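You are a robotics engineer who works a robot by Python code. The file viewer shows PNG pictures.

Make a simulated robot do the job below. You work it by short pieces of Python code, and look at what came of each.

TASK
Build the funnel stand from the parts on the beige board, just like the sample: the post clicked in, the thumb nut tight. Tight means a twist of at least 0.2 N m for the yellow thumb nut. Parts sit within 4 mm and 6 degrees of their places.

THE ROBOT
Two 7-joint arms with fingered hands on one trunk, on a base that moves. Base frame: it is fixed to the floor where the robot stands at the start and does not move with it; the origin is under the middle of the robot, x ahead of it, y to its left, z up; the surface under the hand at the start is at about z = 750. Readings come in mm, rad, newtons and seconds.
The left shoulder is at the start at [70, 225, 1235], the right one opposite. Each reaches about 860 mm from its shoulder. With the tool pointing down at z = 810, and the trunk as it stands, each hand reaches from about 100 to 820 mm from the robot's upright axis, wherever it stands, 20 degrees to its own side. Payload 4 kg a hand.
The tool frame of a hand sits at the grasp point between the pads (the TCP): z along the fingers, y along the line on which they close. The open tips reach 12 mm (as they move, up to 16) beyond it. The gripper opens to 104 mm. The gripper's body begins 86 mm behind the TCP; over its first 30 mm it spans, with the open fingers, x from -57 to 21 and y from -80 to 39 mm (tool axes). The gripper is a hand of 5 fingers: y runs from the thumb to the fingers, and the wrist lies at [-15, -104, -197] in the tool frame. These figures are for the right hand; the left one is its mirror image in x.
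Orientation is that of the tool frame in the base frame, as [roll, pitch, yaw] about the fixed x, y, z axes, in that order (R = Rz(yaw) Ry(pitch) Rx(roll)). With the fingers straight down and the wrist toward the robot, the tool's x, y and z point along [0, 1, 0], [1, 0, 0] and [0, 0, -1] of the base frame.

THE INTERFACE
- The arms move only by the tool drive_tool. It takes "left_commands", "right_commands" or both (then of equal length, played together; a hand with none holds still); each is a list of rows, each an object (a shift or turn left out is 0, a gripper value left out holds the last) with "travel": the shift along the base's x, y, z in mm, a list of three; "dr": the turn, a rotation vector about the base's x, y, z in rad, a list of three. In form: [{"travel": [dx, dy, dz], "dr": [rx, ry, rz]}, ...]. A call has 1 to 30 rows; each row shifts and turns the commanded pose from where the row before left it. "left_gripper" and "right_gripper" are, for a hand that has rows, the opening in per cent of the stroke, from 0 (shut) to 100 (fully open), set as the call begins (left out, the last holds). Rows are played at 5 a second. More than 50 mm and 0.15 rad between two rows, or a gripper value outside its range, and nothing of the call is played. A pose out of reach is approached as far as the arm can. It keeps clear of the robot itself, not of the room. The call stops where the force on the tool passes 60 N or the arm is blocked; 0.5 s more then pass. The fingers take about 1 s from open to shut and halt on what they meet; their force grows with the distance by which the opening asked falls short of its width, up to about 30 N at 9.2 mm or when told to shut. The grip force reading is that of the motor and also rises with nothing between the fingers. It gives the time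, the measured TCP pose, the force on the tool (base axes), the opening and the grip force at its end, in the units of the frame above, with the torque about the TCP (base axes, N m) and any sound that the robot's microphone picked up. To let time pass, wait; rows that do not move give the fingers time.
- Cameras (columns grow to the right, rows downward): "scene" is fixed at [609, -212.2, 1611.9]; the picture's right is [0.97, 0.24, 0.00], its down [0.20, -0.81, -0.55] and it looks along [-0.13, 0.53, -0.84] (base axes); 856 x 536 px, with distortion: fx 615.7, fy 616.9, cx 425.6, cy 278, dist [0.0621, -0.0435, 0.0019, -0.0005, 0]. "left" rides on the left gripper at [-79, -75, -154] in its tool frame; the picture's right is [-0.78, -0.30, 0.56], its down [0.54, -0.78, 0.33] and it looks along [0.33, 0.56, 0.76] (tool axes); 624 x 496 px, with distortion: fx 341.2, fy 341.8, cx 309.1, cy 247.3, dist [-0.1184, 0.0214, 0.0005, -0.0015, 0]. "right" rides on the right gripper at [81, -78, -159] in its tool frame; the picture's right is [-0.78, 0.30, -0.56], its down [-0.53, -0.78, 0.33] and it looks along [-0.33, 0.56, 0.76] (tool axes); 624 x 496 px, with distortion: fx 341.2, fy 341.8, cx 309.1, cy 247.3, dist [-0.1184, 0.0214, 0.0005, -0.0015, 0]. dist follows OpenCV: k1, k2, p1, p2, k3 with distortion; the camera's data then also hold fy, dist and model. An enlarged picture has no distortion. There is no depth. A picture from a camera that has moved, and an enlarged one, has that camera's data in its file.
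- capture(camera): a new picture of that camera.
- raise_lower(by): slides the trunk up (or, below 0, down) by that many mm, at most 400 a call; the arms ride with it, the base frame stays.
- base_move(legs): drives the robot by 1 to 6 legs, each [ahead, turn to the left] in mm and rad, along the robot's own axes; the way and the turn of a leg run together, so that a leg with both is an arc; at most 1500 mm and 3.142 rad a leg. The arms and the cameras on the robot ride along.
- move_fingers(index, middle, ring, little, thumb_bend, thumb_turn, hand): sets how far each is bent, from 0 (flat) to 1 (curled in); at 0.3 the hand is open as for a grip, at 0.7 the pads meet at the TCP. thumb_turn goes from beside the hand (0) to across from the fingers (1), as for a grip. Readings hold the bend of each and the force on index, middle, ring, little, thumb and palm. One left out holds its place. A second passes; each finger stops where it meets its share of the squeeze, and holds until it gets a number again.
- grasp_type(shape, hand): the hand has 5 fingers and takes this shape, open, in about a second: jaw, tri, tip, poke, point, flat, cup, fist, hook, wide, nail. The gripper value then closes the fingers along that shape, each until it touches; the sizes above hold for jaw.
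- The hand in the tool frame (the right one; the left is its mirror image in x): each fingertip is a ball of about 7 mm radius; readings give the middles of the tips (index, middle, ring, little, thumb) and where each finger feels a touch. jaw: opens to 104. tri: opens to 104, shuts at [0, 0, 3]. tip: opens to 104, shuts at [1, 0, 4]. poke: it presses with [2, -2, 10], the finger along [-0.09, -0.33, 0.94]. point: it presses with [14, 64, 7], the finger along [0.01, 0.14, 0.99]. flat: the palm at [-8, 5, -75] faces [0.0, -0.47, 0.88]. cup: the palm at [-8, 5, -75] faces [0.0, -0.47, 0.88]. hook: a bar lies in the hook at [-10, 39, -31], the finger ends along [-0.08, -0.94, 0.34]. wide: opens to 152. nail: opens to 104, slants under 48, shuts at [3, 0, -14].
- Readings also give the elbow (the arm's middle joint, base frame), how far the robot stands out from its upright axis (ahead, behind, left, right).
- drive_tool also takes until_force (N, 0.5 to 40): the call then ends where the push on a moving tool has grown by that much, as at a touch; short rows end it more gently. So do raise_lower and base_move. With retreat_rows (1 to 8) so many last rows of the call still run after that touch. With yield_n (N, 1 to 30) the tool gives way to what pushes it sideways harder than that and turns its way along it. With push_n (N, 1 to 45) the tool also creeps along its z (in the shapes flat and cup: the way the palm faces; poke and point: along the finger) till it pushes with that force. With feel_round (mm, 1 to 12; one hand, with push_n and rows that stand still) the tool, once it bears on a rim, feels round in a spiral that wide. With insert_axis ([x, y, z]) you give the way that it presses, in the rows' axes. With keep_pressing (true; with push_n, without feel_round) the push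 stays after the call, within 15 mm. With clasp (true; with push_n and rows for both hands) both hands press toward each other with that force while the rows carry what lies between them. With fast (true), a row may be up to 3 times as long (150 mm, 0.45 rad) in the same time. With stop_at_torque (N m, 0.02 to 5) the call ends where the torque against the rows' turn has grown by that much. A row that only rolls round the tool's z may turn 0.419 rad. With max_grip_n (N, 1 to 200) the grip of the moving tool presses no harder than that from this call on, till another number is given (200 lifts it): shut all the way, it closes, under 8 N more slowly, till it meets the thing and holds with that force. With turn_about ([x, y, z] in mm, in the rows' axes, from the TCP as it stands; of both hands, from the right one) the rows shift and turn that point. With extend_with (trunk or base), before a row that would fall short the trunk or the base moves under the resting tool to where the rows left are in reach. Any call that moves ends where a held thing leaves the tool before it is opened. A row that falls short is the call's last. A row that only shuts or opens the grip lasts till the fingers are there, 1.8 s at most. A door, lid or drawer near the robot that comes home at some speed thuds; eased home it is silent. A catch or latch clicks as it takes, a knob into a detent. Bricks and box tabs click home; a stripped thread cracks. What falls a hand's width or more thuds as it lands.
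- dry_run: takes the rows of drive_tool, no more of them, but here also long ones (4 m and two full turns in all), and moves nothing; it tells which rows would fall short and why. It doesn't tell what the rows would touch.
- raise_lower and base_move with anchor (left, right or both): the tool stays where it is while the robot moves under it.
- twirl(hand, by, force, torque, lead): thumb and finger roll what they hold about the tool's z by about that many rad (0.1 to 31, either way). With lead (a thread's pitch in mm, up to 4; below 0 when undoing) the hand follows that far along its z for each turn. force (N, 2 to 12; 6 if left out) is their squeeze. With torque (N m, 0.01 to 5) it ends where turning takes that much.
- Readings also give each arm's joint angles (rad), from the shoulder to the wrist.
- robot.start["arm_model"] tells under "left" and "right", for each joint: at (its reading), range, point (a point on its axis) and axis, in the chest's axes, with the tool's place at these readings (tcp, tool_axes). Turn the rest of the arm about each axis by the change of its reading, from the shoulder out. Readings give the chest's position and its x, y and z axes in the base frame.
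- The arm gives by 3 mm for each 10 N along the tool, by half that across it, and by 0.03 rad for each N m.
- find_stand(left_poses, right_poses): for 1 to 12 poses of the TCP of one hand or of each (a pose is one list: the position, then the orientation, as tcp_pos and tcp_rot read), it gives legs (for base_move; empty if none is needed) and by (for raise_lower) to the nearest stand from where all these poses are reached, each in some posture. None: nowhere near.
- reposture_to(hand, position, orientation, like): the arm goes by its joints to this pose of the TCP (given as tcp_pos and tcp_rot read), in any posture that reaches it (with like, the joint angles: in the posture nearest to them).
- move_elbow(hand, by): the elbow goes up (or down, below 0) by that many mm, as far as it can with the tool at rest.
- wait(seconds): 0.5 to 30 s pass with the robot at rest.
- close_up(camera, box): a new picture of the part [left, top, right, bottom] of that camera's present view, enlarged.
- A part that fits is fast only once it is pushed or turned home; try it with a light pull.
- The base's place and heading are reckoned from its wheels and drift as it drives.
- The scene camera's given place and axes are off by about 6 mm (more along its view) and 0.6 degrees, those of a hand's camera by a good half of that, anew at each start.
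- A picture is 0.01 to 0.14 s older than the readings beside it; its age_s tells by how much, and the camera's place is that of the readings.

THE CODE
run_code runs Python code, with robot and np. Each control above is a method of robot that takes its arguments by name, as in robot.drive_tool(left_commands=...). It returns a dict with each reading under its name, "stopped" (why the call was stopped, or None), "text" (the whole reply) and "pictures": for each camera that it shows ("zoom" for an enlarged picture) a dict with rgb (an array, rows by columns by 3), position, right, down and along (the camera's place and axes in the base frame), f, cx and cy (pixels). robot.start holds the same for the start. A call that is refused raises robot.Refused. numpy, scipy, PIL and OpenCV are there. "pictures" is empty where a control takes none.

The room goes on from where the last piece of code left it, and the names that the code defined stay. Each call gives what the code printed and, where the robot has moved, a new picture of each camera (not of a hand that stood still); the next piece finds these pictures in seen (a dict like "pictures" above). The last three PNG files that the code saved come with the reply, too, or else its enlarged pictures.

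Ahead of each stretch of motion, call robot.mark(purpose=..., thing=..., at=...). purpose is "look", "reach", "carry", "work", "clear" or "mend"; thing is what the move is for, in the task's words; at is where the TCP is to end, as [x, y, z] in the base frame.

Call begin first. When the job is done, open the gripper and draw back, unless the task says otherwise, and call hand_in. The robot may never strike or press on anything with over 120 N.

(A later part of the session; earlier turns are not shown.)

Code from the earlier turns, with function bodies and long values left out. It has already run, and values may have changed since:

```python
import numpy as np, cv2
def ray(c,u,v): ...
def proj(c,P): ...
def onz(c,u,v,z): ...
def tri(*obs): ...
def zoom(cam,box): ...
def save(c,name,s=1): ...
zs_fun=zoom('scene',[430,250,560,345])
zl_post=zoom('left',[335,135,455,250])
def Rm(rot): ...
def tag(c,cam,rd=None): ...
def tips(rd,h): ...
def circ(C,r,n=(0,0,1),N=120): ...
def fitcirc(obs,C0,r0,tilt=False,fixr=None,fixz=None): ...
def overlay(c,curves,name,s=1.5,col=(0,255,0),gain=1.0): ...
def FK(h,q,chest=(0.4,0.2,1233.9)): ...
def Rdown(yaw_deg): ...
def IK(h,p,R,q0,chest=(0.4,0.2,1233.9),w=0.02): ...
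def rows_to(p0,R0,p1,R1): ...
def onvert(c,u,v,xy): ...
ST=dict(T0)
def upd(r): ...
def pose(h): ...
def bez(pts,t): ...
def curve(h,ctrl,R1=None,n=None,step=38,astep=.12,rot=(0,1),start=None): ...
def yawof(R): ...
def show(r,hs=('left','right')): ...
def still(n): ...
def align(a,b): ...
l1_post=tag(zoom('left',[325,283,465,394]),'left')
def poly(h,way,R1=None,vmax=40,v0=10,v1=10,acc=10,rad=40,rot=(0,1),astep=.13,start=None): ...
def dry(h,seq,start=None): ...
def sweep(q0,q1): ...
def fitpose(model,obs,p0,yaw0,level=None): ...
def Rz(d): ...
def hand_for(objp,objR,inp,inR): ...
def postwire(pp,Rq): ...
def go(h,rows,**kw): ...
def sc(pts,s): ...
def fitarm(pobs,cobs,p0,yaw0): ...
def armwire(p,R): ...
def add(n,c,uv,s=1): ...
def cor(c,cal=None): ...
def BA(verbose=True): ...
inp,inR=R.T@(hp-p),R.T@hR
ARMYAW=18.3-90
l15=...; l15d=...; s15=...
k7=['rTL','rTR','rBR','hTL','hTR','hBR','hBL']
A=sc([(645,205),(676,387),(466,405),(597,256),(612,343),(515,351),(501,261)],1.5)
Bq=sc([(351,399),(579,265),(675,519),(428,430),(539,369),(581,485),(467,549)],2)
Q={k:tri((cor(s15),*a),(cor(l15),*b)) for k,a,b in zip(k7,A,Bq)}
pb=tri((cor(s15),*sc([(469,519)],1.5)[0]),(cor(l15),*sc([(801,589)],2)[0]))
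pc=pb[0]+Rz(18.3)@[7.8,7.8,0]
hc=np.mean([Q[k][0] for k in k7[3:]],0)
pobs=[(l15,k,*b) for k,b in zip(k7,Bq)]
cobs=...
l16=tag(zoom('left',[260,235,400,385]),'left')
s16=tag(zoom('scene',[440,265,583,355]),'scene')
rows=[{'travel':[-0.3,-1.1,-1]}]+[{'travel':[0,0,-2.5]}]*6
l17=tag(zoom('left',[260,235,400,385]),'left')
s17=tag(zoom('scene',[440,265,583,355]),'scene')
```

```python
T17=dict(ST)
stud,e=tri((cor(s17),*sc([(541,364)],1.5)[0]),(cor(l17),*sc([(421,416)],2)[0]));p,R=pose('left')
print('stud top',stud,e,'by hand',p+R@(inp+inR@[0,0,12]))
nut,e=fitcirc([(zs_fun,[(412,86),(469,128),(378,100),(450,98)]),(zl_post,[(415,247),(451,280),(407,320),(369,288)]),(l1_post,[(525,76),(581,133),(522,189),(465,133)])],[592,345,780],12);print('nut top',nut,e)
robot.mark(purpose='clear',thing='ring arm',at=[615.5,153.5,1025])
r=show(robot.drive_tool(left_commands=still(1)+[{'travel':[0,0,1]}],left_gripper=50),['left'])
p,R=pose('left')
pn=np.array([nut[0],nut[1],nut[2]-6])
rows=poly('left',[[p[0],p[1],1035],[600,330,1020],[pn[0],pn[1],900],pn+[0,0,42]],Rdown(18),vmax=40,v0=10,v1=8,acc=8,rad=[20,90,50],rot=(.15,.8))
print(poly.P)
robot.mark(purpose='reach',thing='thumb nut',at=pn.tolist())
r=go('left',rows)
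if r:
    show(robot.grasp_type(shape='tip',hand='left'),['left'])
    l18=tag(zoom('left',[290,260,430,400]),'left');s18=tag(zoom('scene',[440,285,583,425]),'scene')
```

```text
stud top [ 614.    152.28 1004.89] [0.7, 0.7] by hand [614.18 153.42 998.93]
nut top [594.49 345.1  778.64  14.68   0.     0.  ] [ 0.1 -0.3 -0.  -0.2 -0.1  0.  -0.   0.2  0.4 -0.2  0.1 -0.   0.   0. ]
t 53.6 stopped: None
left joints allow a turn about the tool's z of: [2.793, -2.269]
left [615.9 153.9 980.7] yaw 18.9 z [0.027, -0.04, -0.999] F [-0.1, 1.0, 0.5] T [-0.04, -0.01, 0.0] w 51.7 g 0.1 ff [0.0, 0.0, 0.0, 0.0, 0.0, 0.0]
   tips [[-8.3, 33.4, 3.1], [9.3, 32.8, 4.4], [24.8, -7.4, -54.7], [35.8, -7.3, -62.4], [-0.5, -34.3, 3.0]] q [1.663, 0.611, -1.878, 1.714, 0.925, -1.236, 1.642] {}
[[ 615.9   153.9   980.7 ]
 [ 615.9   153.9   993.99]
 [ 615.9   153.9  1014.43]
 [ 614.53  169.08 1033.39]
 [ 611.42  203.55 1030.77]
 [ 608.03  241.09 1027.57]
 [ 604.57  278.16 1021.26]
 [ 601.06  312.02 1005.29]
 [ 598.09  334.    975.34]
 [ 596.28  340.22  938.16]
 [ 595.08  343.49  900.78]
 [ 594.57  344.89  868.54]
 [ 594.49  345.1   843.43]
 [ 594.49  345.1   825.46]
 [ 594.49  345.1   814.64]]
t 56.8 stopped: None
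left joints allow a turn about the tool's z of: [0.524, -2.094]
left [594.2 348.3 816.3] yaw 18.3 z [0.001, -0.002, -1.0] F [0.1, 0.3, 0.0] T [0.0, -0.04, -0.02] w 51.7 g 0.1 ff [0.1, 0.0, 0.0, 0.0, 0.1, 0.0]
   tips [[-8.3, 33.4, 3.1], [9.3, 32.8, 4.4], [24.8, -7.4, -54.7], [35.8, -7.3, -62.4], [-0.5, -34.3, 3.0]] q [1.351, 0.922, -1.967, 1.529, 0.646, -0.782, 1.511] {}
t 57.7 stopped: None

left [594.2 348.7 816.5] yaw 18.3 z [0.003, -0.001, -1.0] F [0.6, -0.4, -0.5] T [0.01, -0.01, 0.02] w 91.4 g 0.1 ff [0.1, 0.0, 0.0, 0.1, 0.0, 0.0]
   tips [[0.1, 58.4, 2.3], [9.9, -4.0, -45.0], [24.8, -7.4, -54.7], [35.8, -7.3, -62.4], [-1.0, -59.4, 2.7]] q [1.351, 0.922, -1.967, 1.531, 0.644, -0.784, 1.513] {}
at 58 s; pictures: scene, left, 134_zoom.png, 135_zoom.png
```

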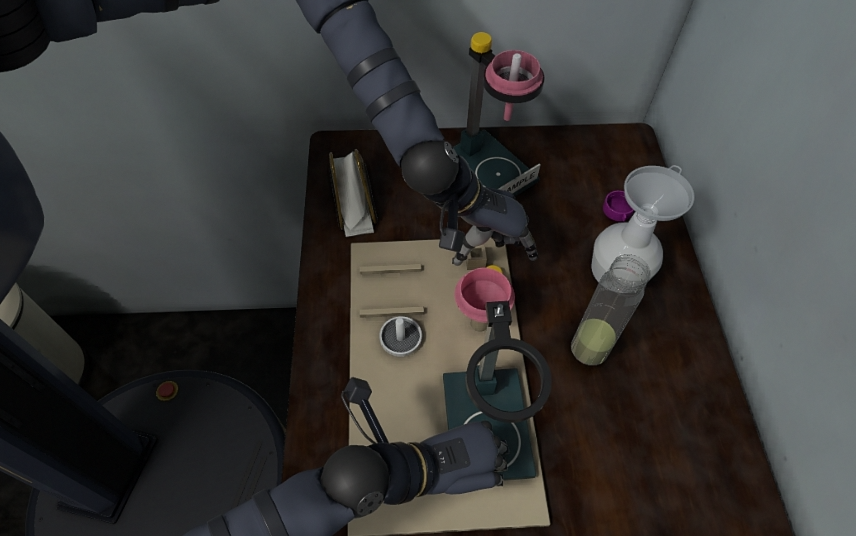

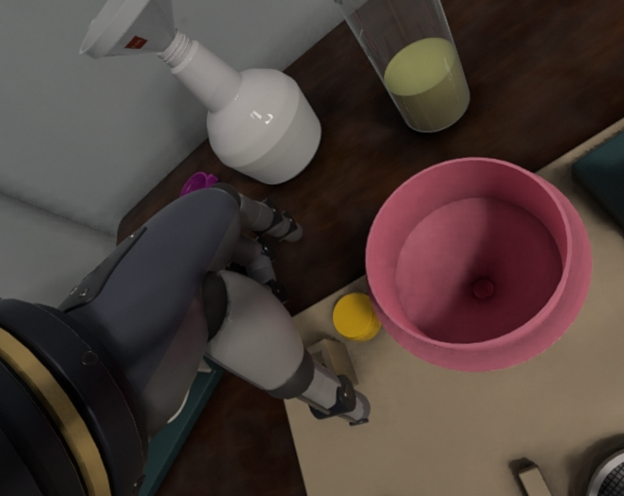

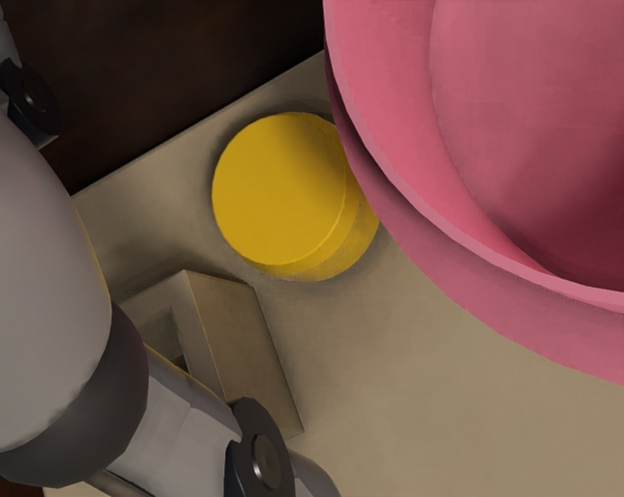

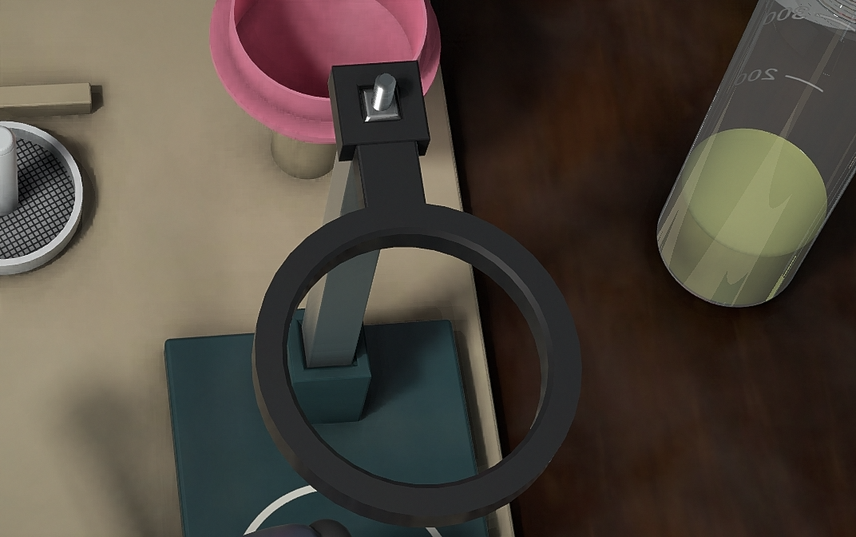

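```python
n2,e=fitcirc([(l18,[(212,195),(283,113),(347,180),(277,265),(232,140),(325,245)])],nut[:3],14.7,fixz=779.2);print(n2,e)
n3,e=fitcirc([(l18,[(212,195),(283,113),(347,180),(277,265),(232,140),(325,245)]),(zs_fun,[(412,86),(469,128),(378,100),(450,98)])],nut[:3],14.7);print(n3,e)
p,R=pose('left')
pn=np.array([(n2[0]+nut[0])/2,(n2[1]+nut[1])/2,779.2-9.5+3.2])+Rdown(18)@[0.4,0.4,0];print(pn)
rows=poly('left',[pn+[0,-0.5,20],pn+[0,-0.5,0]],Rdown(18),vmax=13,v0=7,v1=5,acc=4,rad=10)
r=go('left',rows+still(1),left_gripper=46)
l19=tag(zoom('left',[260,235,400,385]),'left')
p,R=pose('left');print('nut top in tool',R.T@(n2[:3]-p))
overlay(l19,[circ(n2[:3],14.7)]+[x[None] for x in tips(ST,'left')],'a.png',s=2,gain=1.3)
```

```text
[593.67 344.53 779.2   14.55   0.     0.  ] [ 0.   0.1 -0.2 -0.1 -0.1  0.2  0.   0.   0. ]
[594.17 345.56 777.4   14.75   0.     0.  ] [-0.2  0.1 -0.1 -0.2 -0.3  0.3  0.3  0.  -0.2  0.2  0.   0. ]
[594.34 345.32 772.9 ]
t 61.6 stopped: None
left joints allow a turn about the tool's z of: [0.698, -1.92]
left [594.1 343.7 773. ] yaw 17.7 z [0.002, 0.0, -1.0] F [0.3, 0.5, 0.1] T [-0.04, 0.0, 0.04] w 46.0 g 0.0 ff [0.0, 0.0, 0.0, 0.0, 0.1, 0.1]
   tips [[0.0, 31.5, 3.9], [9.0, -3.7, -47.1], [24.8, -7.4, -54.7], [37.2, -8.0, -61.0], [0.2, -30.8, 2.9]] q [1.279, 0.855, -1.99, 1.438, 0.572, -0.721, 1.59] {}
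nut top in tool [ 0.92 -0.15 -6.2 ]
at 62 s; pictures: scene, left, a.png
```

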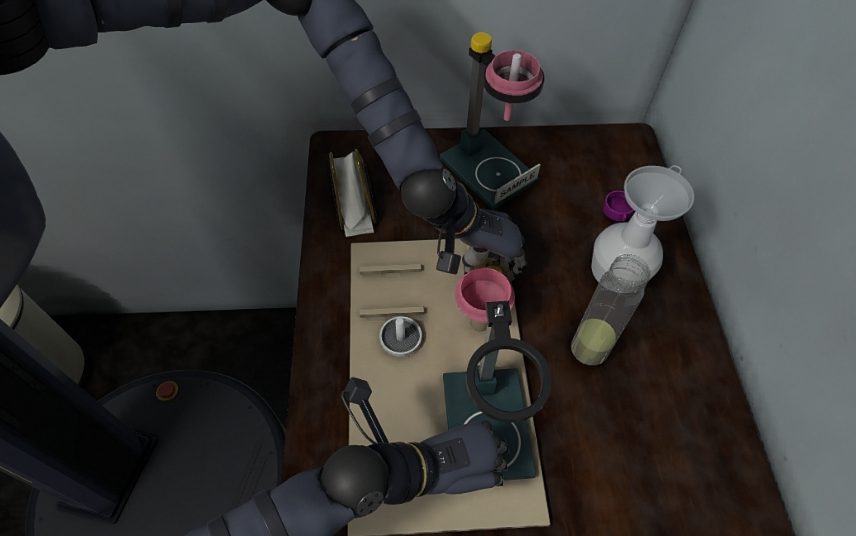

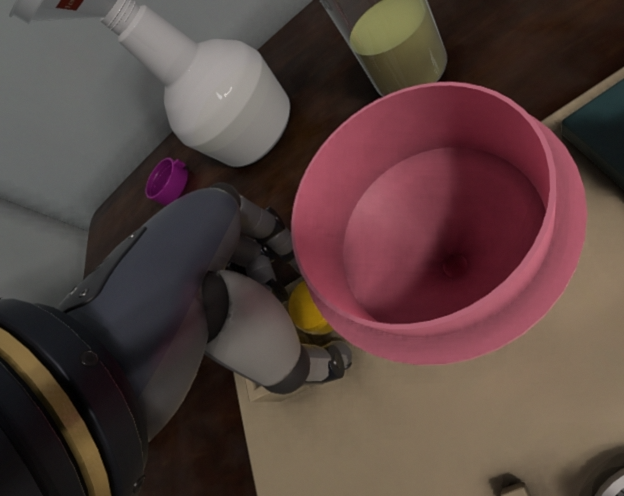

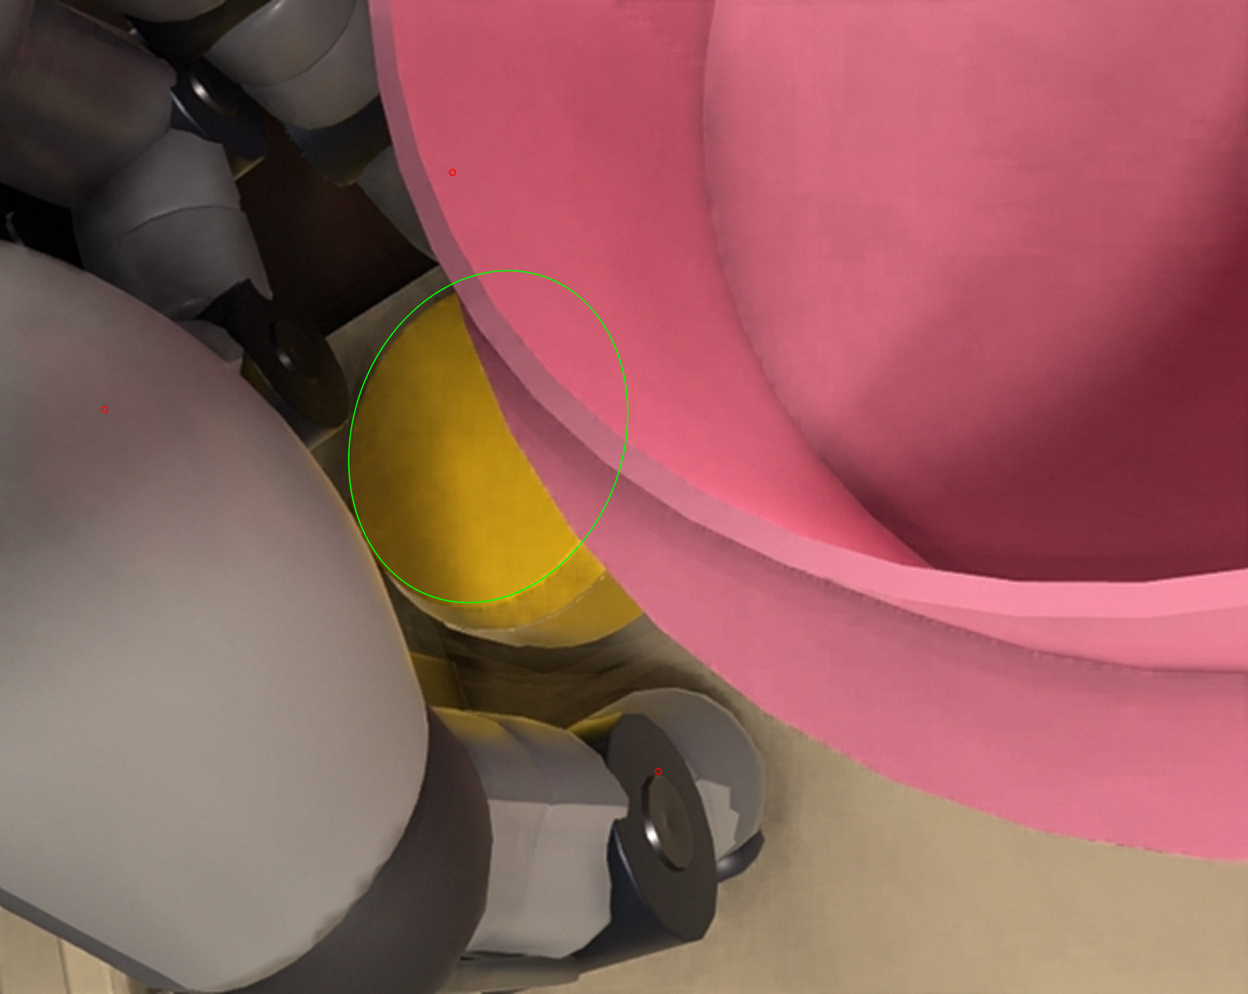

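```python
r=show(robot.drive_tool(left_commands=[{'travel':[-0.2,0.5,0]}]+still(5),left_gripper=0,max_grip_n=10),['left'])
if 24<ST['left_gripper_width']<34:
    p,R=pose('left')
    hov=np.array([614.3,154.3,1021])
    rows=poly('left',[[p[0],p[1],900],[600,300,1030],[hov[0],hov[1],1045],hov],Rdown(18),vmax=40,v0=7,v1=5,acc=8,rad=[50,90,20])
    print(poly.P)
    robot.mark(purpose='carry',thing='thumb nut',at=[614.3,154.3,1008])
    r=go('left',rows+still(1))
    T20=dict(ST)
    l20=tag(zoom('left',[260,235,400,385]),'left');s20=tag(zoom('scene',[440,255,583,345]),'scene')
    save(np.clip(l20['rgb']*1.5,0,255).astype(np.uint8),'a.png',2);save(np.clip(s20['rgb']*1.4,0,255).astype(np.uint8),'c.png',1.5)
```

```text
t 63.5 stopped: None
left joints allow a turn about the tool's z of: [0.698, -1.92]
left [594.  343.7 772.6] yaw 17.7 z [0.002, 0.0, -1.0] F [0.0, -0.7, 0.9] T [0.0, -0.01, -0.04] w 23.9 g 10.1 ff [10.6, 0.0, 0.1, 0.1, 9.8, 0.0]
   tips [[0.0, 18.7, 4.1], [7.8, -4.0, -54.1], [24.8, -7.1, -61.1], [35.6, -7.0, -66.4], [-0.1, -20.0, 2.2]] q [1.278, 0.855, -1.99, 1.438, 0.571, -0.719, 1.592] {'left_mean force': [-0.12, 0.08, 1.32], 'left_touch': [[-0.6, 15.5, 5.0], None, None, None, [1.2, -14.3, 3.8]]}
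at 63 s; pictures: scene, left
```

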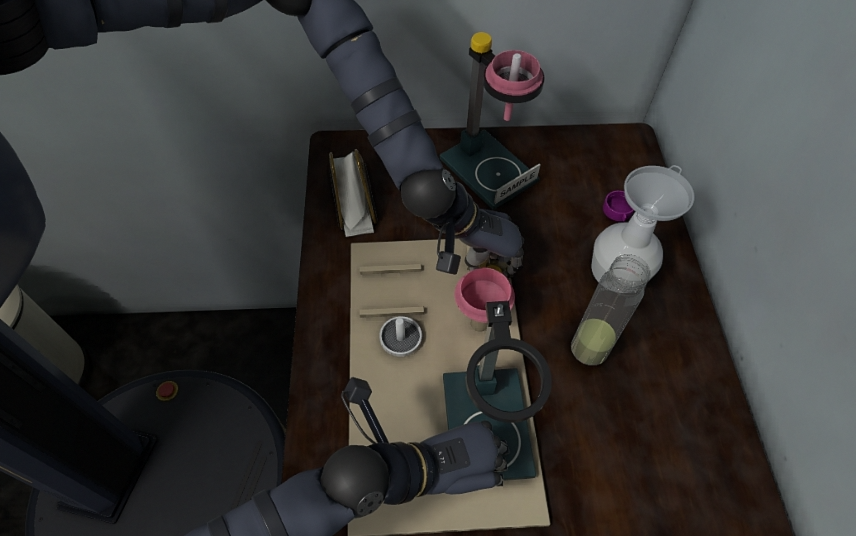

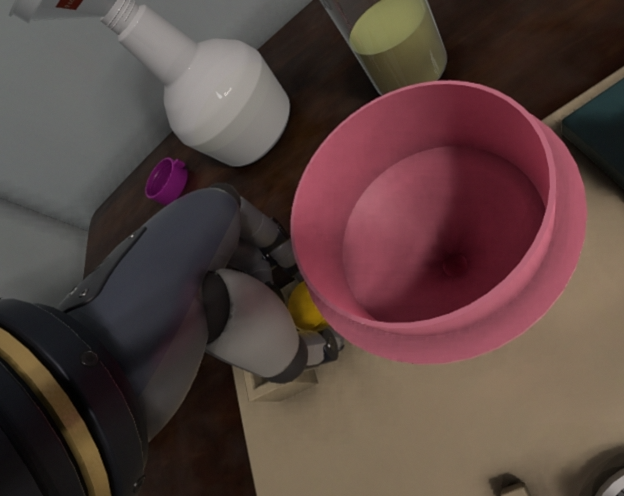

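```python
p,R=pose('left')
hov=np.array([614.3,154.3,1021])
rows=poly('left',[[p[0],p[1],900],[600,300,1030],[hov[0],hov[1],1045],hov],Rdown(18),vmax=40,v0=7,v1=5,acc=8,rad=[50,90,20])
print(poly.P)
robot.mark(purpose='carry',thing='thumb nut',at=[614.3,154.3,1008])
r=go('left',rows+still(1))
T20=dict(ST)
l20=tag(zoom('left',[260,235,400,385]),'left');s20=tag(zoom('scene',[440,255,583,345]),'scene')
save(np.clip(l20['rgb']*1.5,0,255).astype(np.uint8),'a.png',2);save(np.clip(s20['rgb']*1.4,0,255).astype(np.uint8),'c.png',1.5)
```

```text
[[ 594.    343.7   772.6 ]
 [ 594.    343.7   783.92]
 [ 594.    343.7   803.15]
 [ 594.    343.7   830.3 ]
 [ 594.05  343.32  865.38]
 [ 594.68  338.76  904.85]
 [ 596.01  329.08  943.41]
 [ 597.84  315.4   980.71]
 [ 600.57  291.54 1012.12]
 [ 604.16  257.13 1031.27]
 [ 607.94  219.12 1038.33]
 [ 611.06  187.3  1041.6 ]
 [ 613.41  163.41 1041.98]
 [ 614.27  154.58 1029.37]
 [ 614.3   154.3  1021.  ]]
t 66.6 stopped: None
left joints allow a turn about the tool's z of: [2.793, -2.094]
left [ 615.8  152.7 1020. ] yaw 18.2 z [-0.002, 0.001, -1.0] F [0.3, 1.2, 0.8] T [0.03, 0.01, 0.02] w 23.8 g 10.2 ff [9.3, 0.1, 0.0, 0.0, 9.4, 0.0]
   tips [[0.0, 18.7, 4.1], [7.6, -3.5, -59.0], [24.9, -4.1, -66.5], [37.3, -6.4, -69.4], [-0.1, -20.0, 2.2]] q [1.73, 0.592, -1.841, 1.696, 1.026, -1.311, 1.546] {'left_touch': [[-0.7, 14.6, 3.4], None, None, None, [1.1, -15.5, 3.4]]}
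at 67 s; pictures: scene, left, a.png, c.png
```

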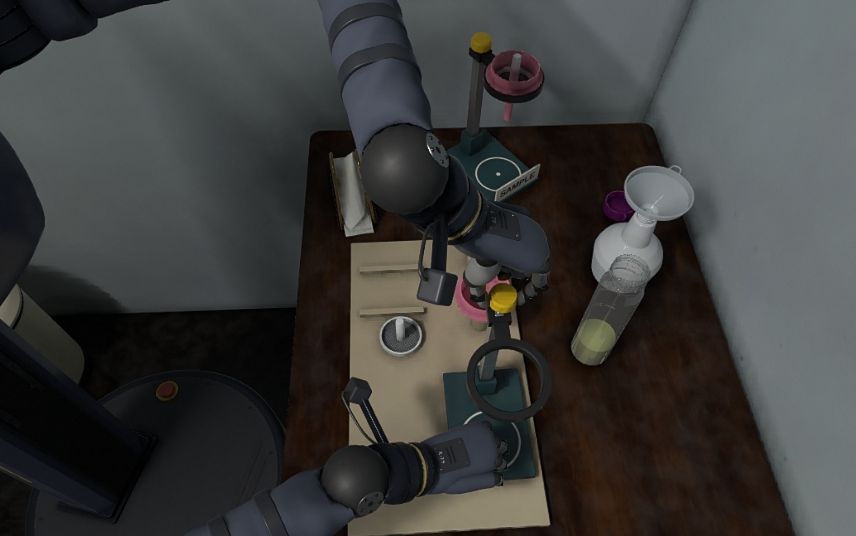

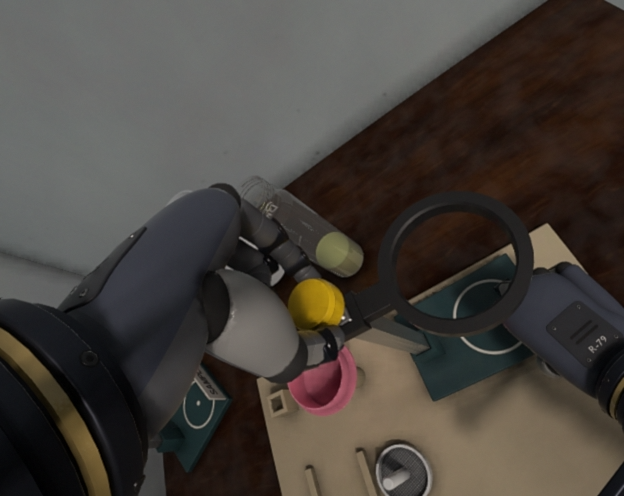

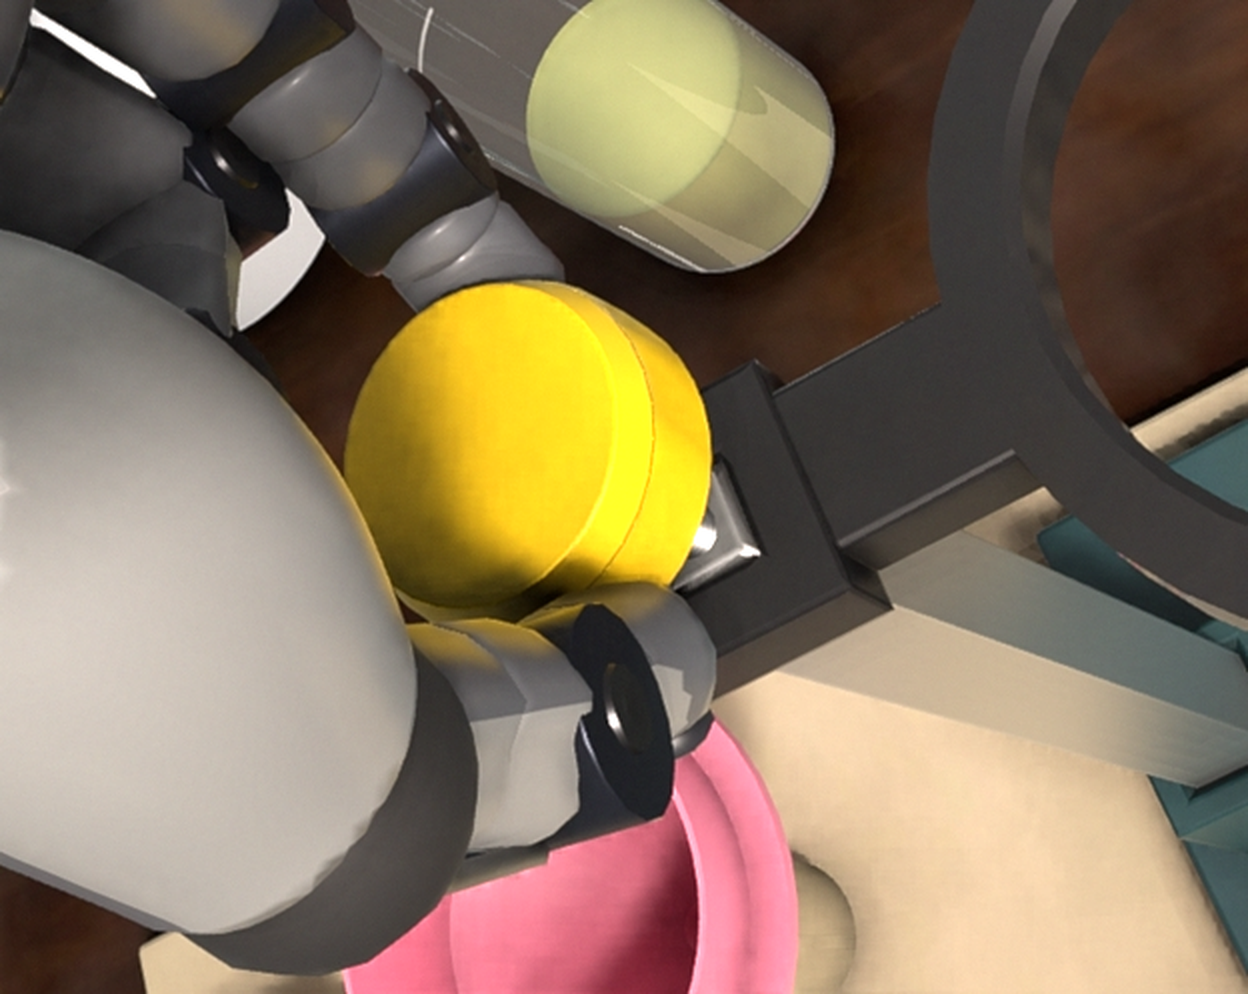

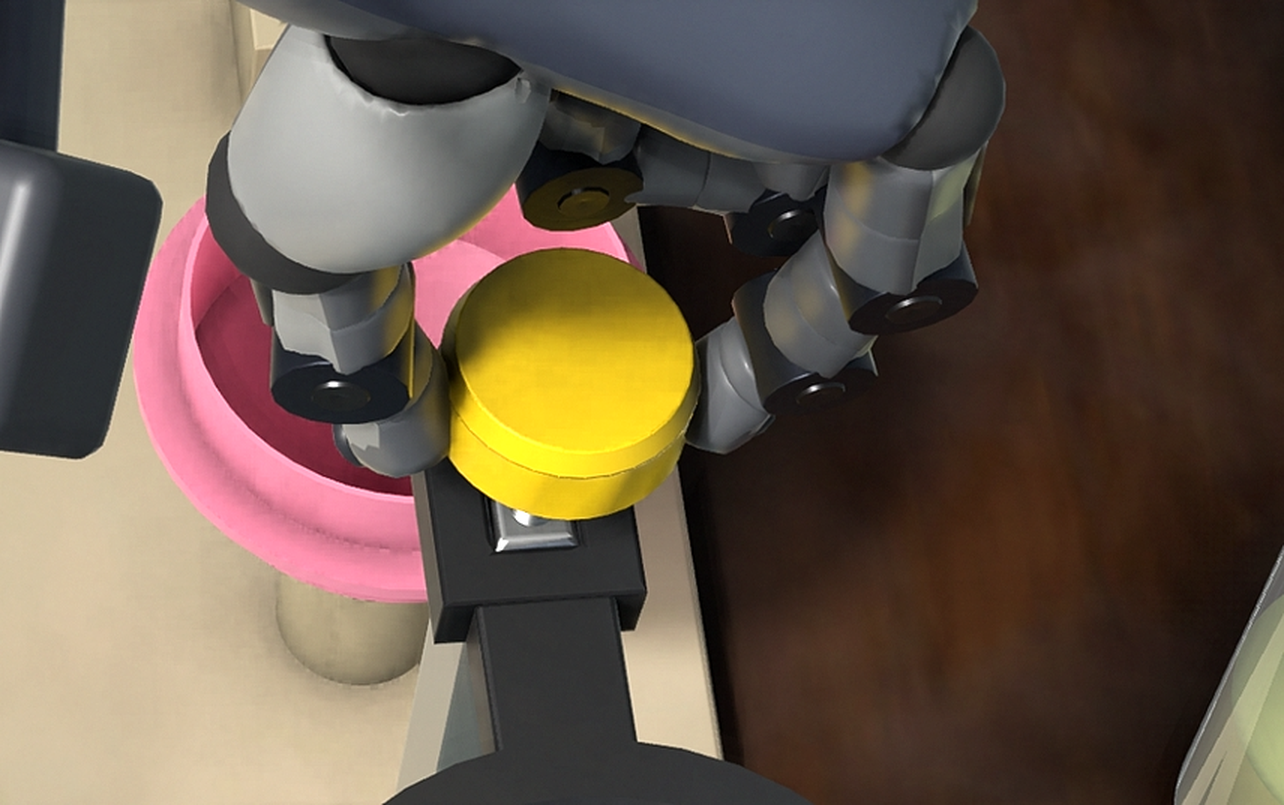

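```python
oL=sc([(345,470),(370,375),(430,305),(500,283),(570,310),(610,400),(608,480),(570,560),(510,600),(450,606),(390,575)],2)
oS=sc([(455,345),(490,278),(570,248),(650,278),(692,360),(660,425),(580,452),(500,425)],1.5)
nn,e=fitcirc([(l20,oL),(s20,oS)],[615,153,1026],14.6,tilt=True);print(nn,e,np.degrees(nn[4:]))
nn0,e=fitcirc([(l20,oL),(s20,oS)],[615,153,1026],14.6);print(nn0,e)
Q={k:tri((cor(s20),*sc([a],1.5)[0]),(cor(l20),*sc([b],2)[0])) for k,a,b in [('rTR',(646,590),(754,360)),('rBR',(441,607),(856,587)),('hTR',(581,545),(722,455)),('hBR',(494,553),(764,557))]}
print(Q)
c1=(Q['rTR'][0]+Q['rBR'][0])/2+Rz(ARMYAW)@[-12.9,0,0];c2=(Q['hTR'][0]+Q['hBR'][0])/2+Rz(ARMYAW)@[-6.0,0,0];print('hub centre',c1,c2)
p,R=pose('left');print('nut top in tool',R.T@(nn0[:3]-p))
overlay(l20,[circ(nn0[:3],nn0[3]),circ(nn0[:3]-[0,0,4],15.8),circ(nn0[:3]-[0,0,15.5],15.8)],'a.png',s=2);overlay(s20,[circ(nn0[:3],nn0[3]),circ(nn0[:3]-[0,0,4],15.8),circ(nn0[:3]-[0,0,15.5],15.8)],'b.png')
```

```text
[ 615.17  157.06 1023.62   14.47   -0.03    0.  ] [-0.1 -0.4 -0.1  0.2  0.4 -0.1  0.1  0.4  0.1 -0.2 -0.4  0.  -0.   0.6  0.2 -0.1 -0.1 -0.2 -0.3] [-1.89  0.11]
[ 615.16  156.97 1023.76   14.5     0.      0.  ] [-0.1 -0.3  0.1  0.2  0.2 -0.2  0.2  0.6  0.2 -0.2 -0.5  0.  -0.2  0.5  0.3 -0.  -0.3 -0.3 -0.3  0.   0. ]
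{'rTR': (array([630.41, 147.76, 985.4 ]), [0.5, 0.5]), 'rBR': (array([605.53, 138.49, 986.56]), [0.4, 0.4]), 'hTR': (array([621.3 , 152.51, 984.97]), [0.4, 0.4]), 'hBR': (array([610.68, 149.68, 983.17]), [0.4, 0.4])}
hub centre [613.92 155.38 985.98] [614.11 156.8  984.07]
nut top in tool [ 4.27  0.72 -3.75]
at 67 s; pictures: a.png, b.png
```

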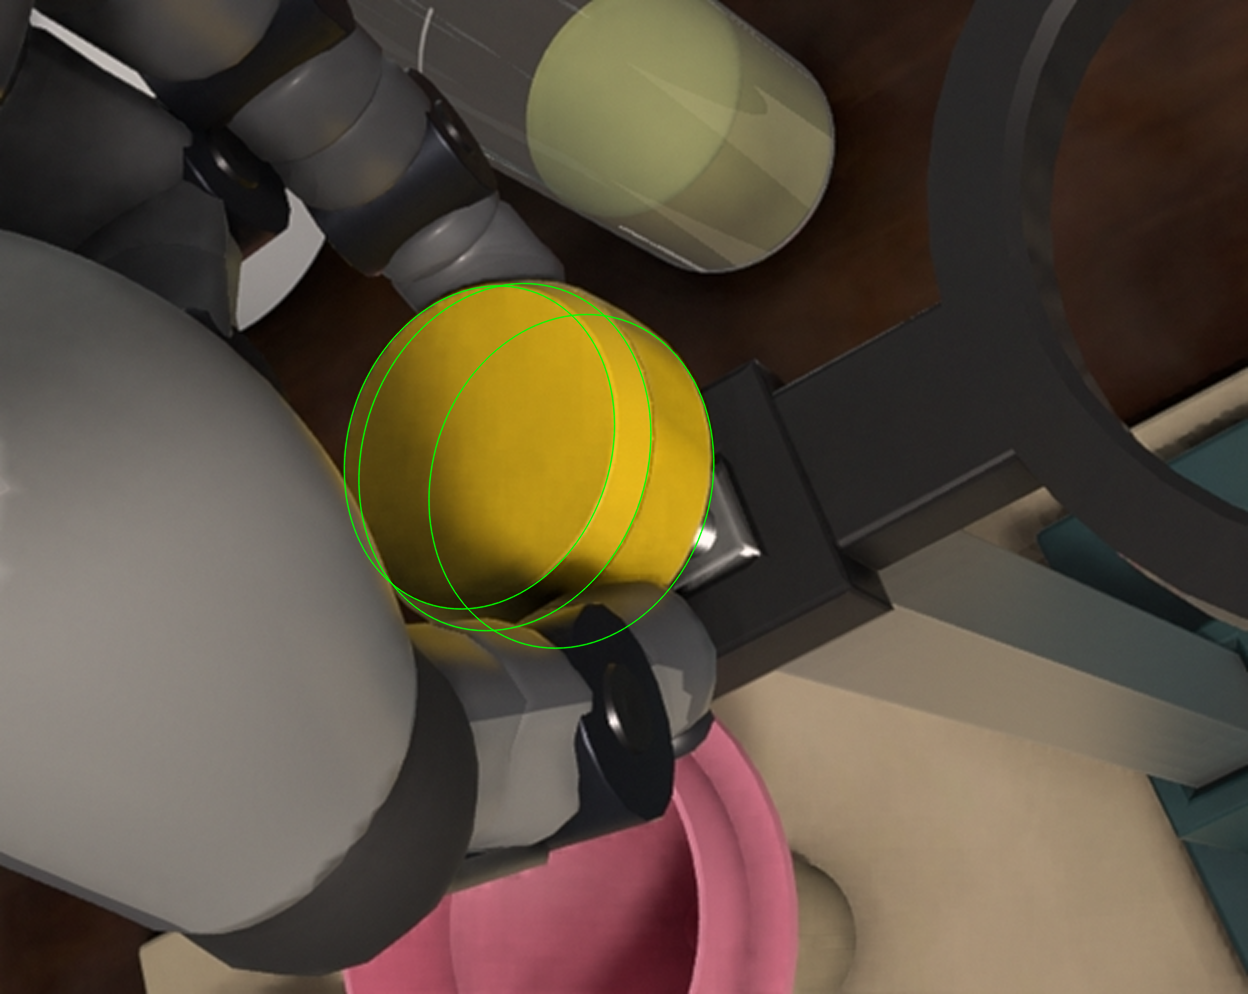

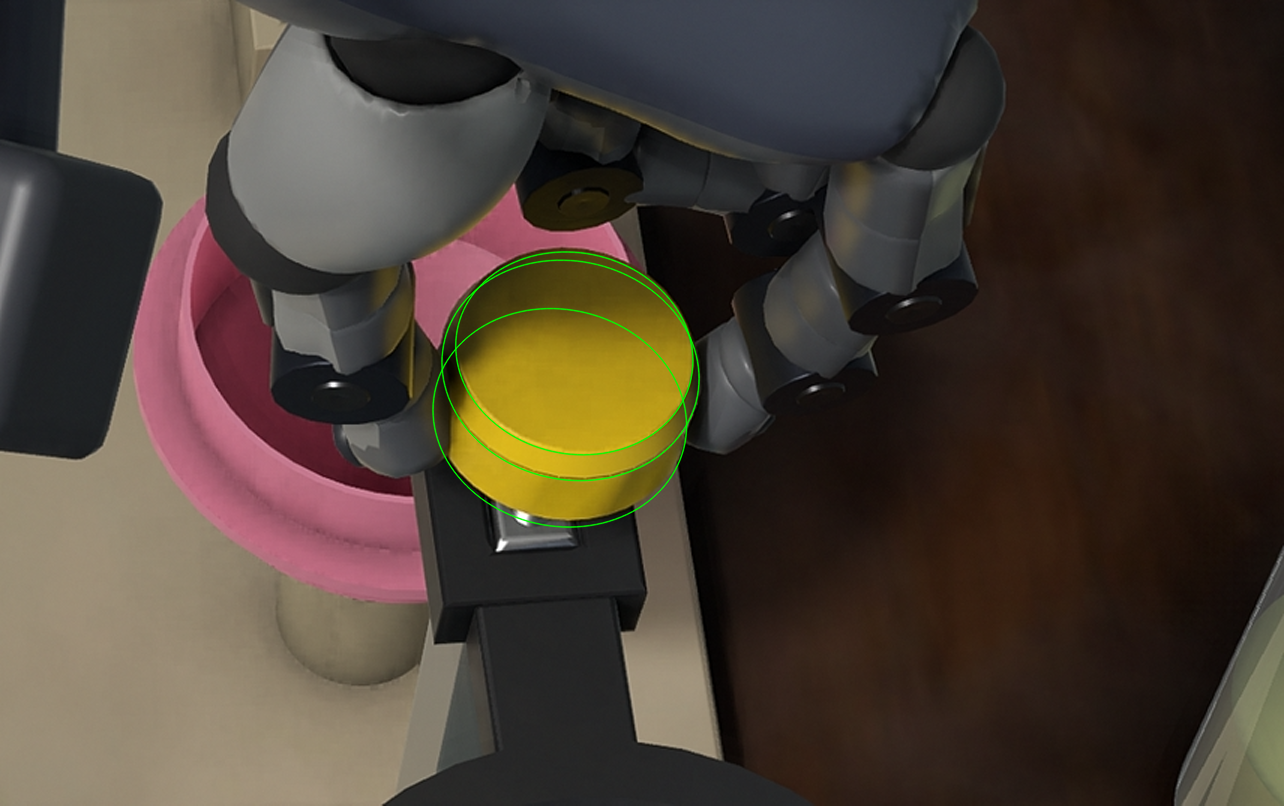

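```python
rows=[{'travel':[-1.0,-0.3,-2]}]+[{'travel':[0,0,-2]}]*10
r=show(robot.drive_tool(left_commands=rows,until_force=3.5),['left'])
l21=tag(zoom('left',[260,235,400,385]),'left');s21=tag(zoom('scene',[440,255,583,345]),'scene')
save(np.clip(l21['rgb']*1.5,0,255).astype(np.uint8),'a.png',2);save(np.clip(s21['rgb']*1.4,0,255).astype(np.uint8),'c.png',1.5)
```

```text
t 69.2 stopped: stopped in row 11 (left hand): the force on the tool changed by as much as was asked; the commanded pose now lies on the row's line, as far along as the tool got
left joints allow a turn about the tool's z of: [2.793, -2.094]
stopped in row 11 (left hand): the force on the tool changed by as much as was asked; the commanded pose now lies on the row's line, as far along as the tool got
left [ 613.8  153.6 1004.5] yaw 18.2 z [0.001, 0.002, -1.0] F [2.4, -0.2, 1.2] T [0.0, -0.03, -0.04] w 23.5 g 9.8 ff [10.7, 0.0, 0.0, 0.0, 8.9, 0.0]
   tips [[-0.6, 19.7, 4.3], [7.6, -3.5, -59.0], [24.9, -4.1, -66.5], [37.3, -6.4, -69.4], [-0.1, -20.0, 2.2]] q [1.716, 0.59, -1.868, 1.702, 1.0, -1.288, 1.574] {'left_touch': [[0.1, 16.3, 3.7], None, None, None, [0.8, -15.2, 2.8]]}
at 69 s; pictures: scene, left, a.png, c.png
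```

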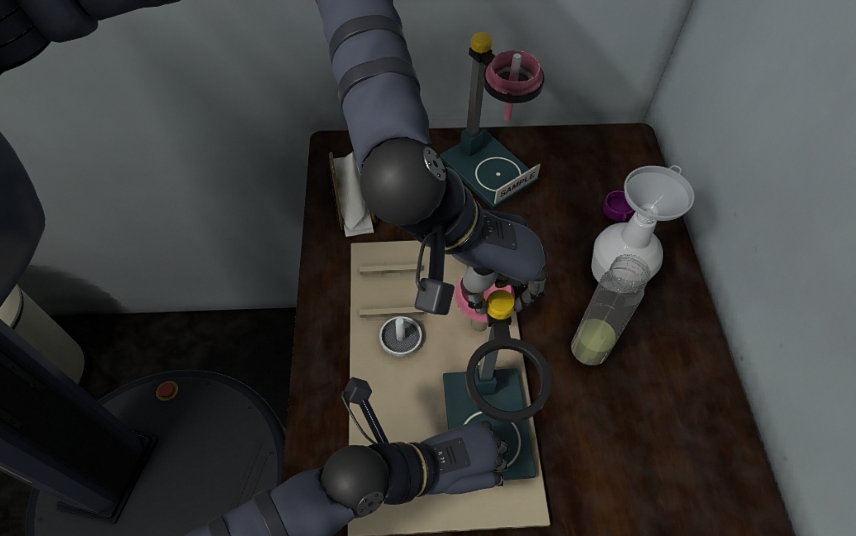

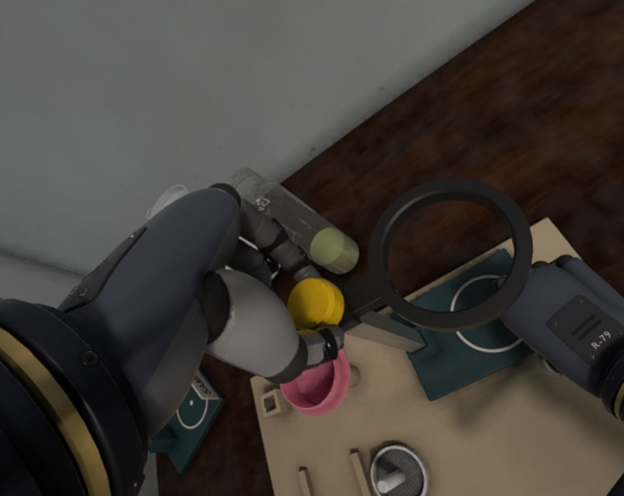

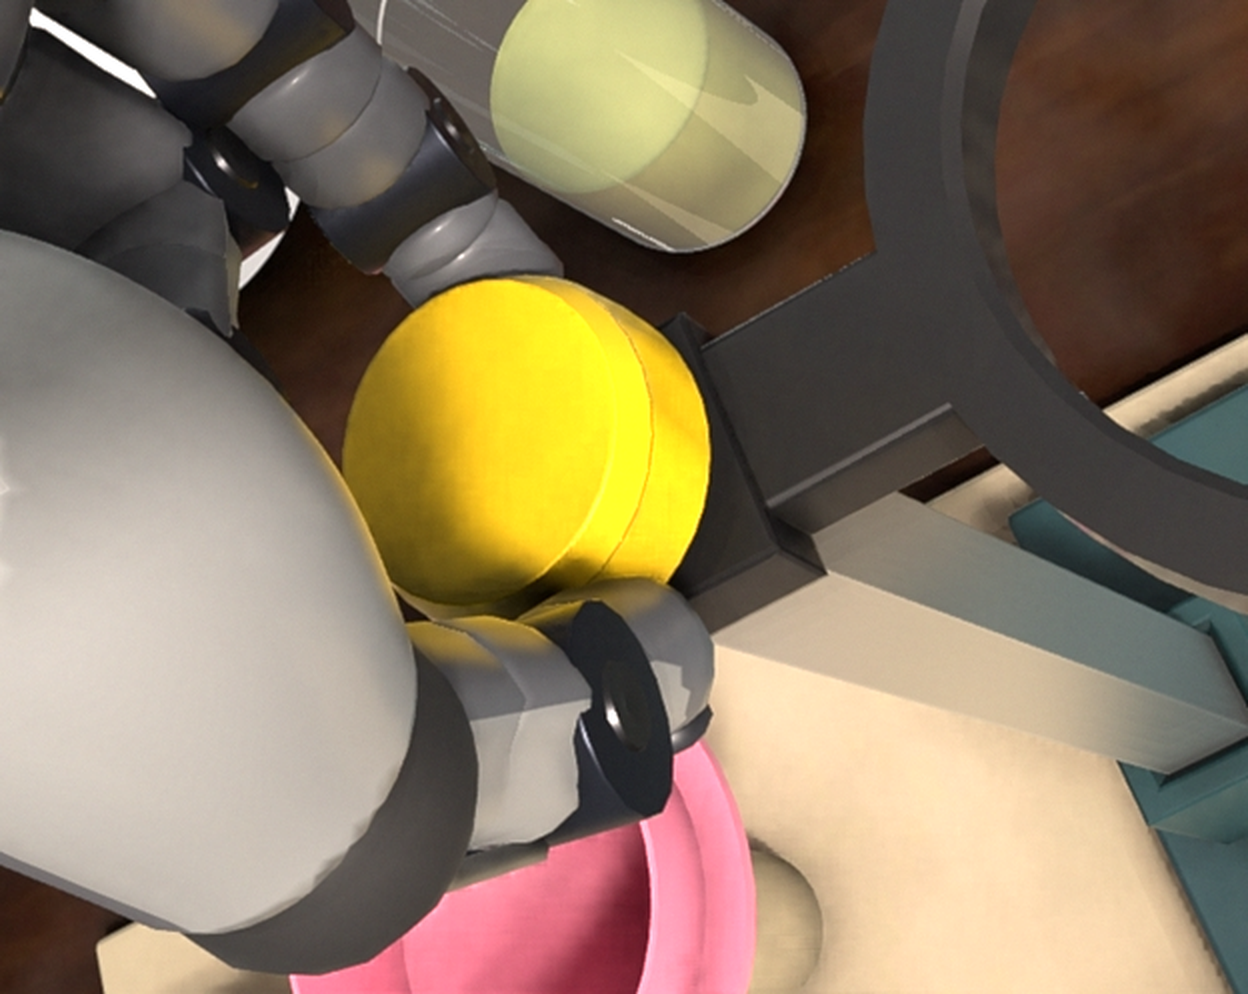

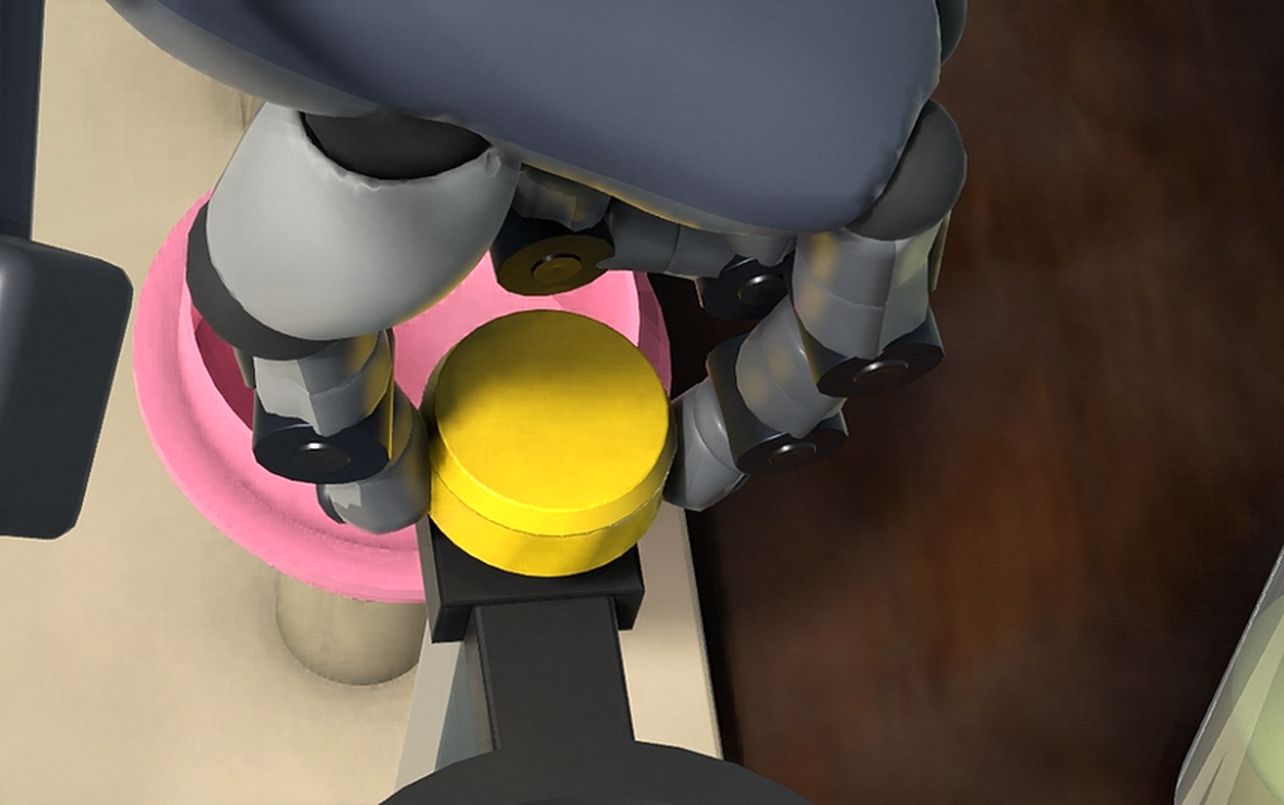

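```python
robot.mark(purpose='work',thing='thumb nut (screw it tight)',at=[614.3,153.6,1000.5])
r=show(robot.twirl(hand='left',by=12.5,force=6,torque=0.12,lead=1.0))
l22=tag(zoom('left',[260,235,400,385]),'left');s22=tag(zoom('scene',[440,255,583,345]),'scene')
save(np.clip(l22['rgb']*1.5,0,255).astype(np.uint8),'a.png',2);save(np.clip(s22['rgb']*1.4,0,255).astype(np.uint8),'c.png',1.5)
```

```text
t 111.1 stopped: None
fingers rolled: 12.479
strokes: 21
left [ 613.7  152.2 1002.5] yaw 18.2 z [-0.003, 0.002, -1.0] F [0.2, -0.1, 0.1] T [0.02, 0.0, 0.0] w 31.6 g 0.1 ff [0.0, 0.0, 0.0, 0.0, 0.0, 0.1]
   tips [[0.2, 24.0, 4.3], [8.5, -2.8, -51.2], [25.3, -5.3, -58.5], [36.6, -6.6, -65.8], [2.2, -24.7, 2.9]] q [1.71, 0.588, -1.869, 1.7, 0.998, -1.286, 1.576] {}
right [630.   61.1 778.6] yaw 29.2 z [0.255, 0.252, -0.934] F [-2.2, -1.1, 12.4] T [0.07, -0.06, -0.01] w 0.1 g 0.0 ff [12.2, 0.0, 0.1, 0.0, 0.0, 0.1]
   tips [[2.6, 2.0, 3.3], [-9.6, -4.0, -46.5], [-25.1, -7.0, -55.4], [-36.8, -8.2, -62.3], [5.8, -2.9, -41.3]] q [0.663, 0.155, -1.033, 1.141, -2.868, 0.469, -2.599] {'right_touch': [[1.2, 5.1, 9.2], None, None, None, None]}
at 111 s; pictures: scene, left, a.png, c.png
```

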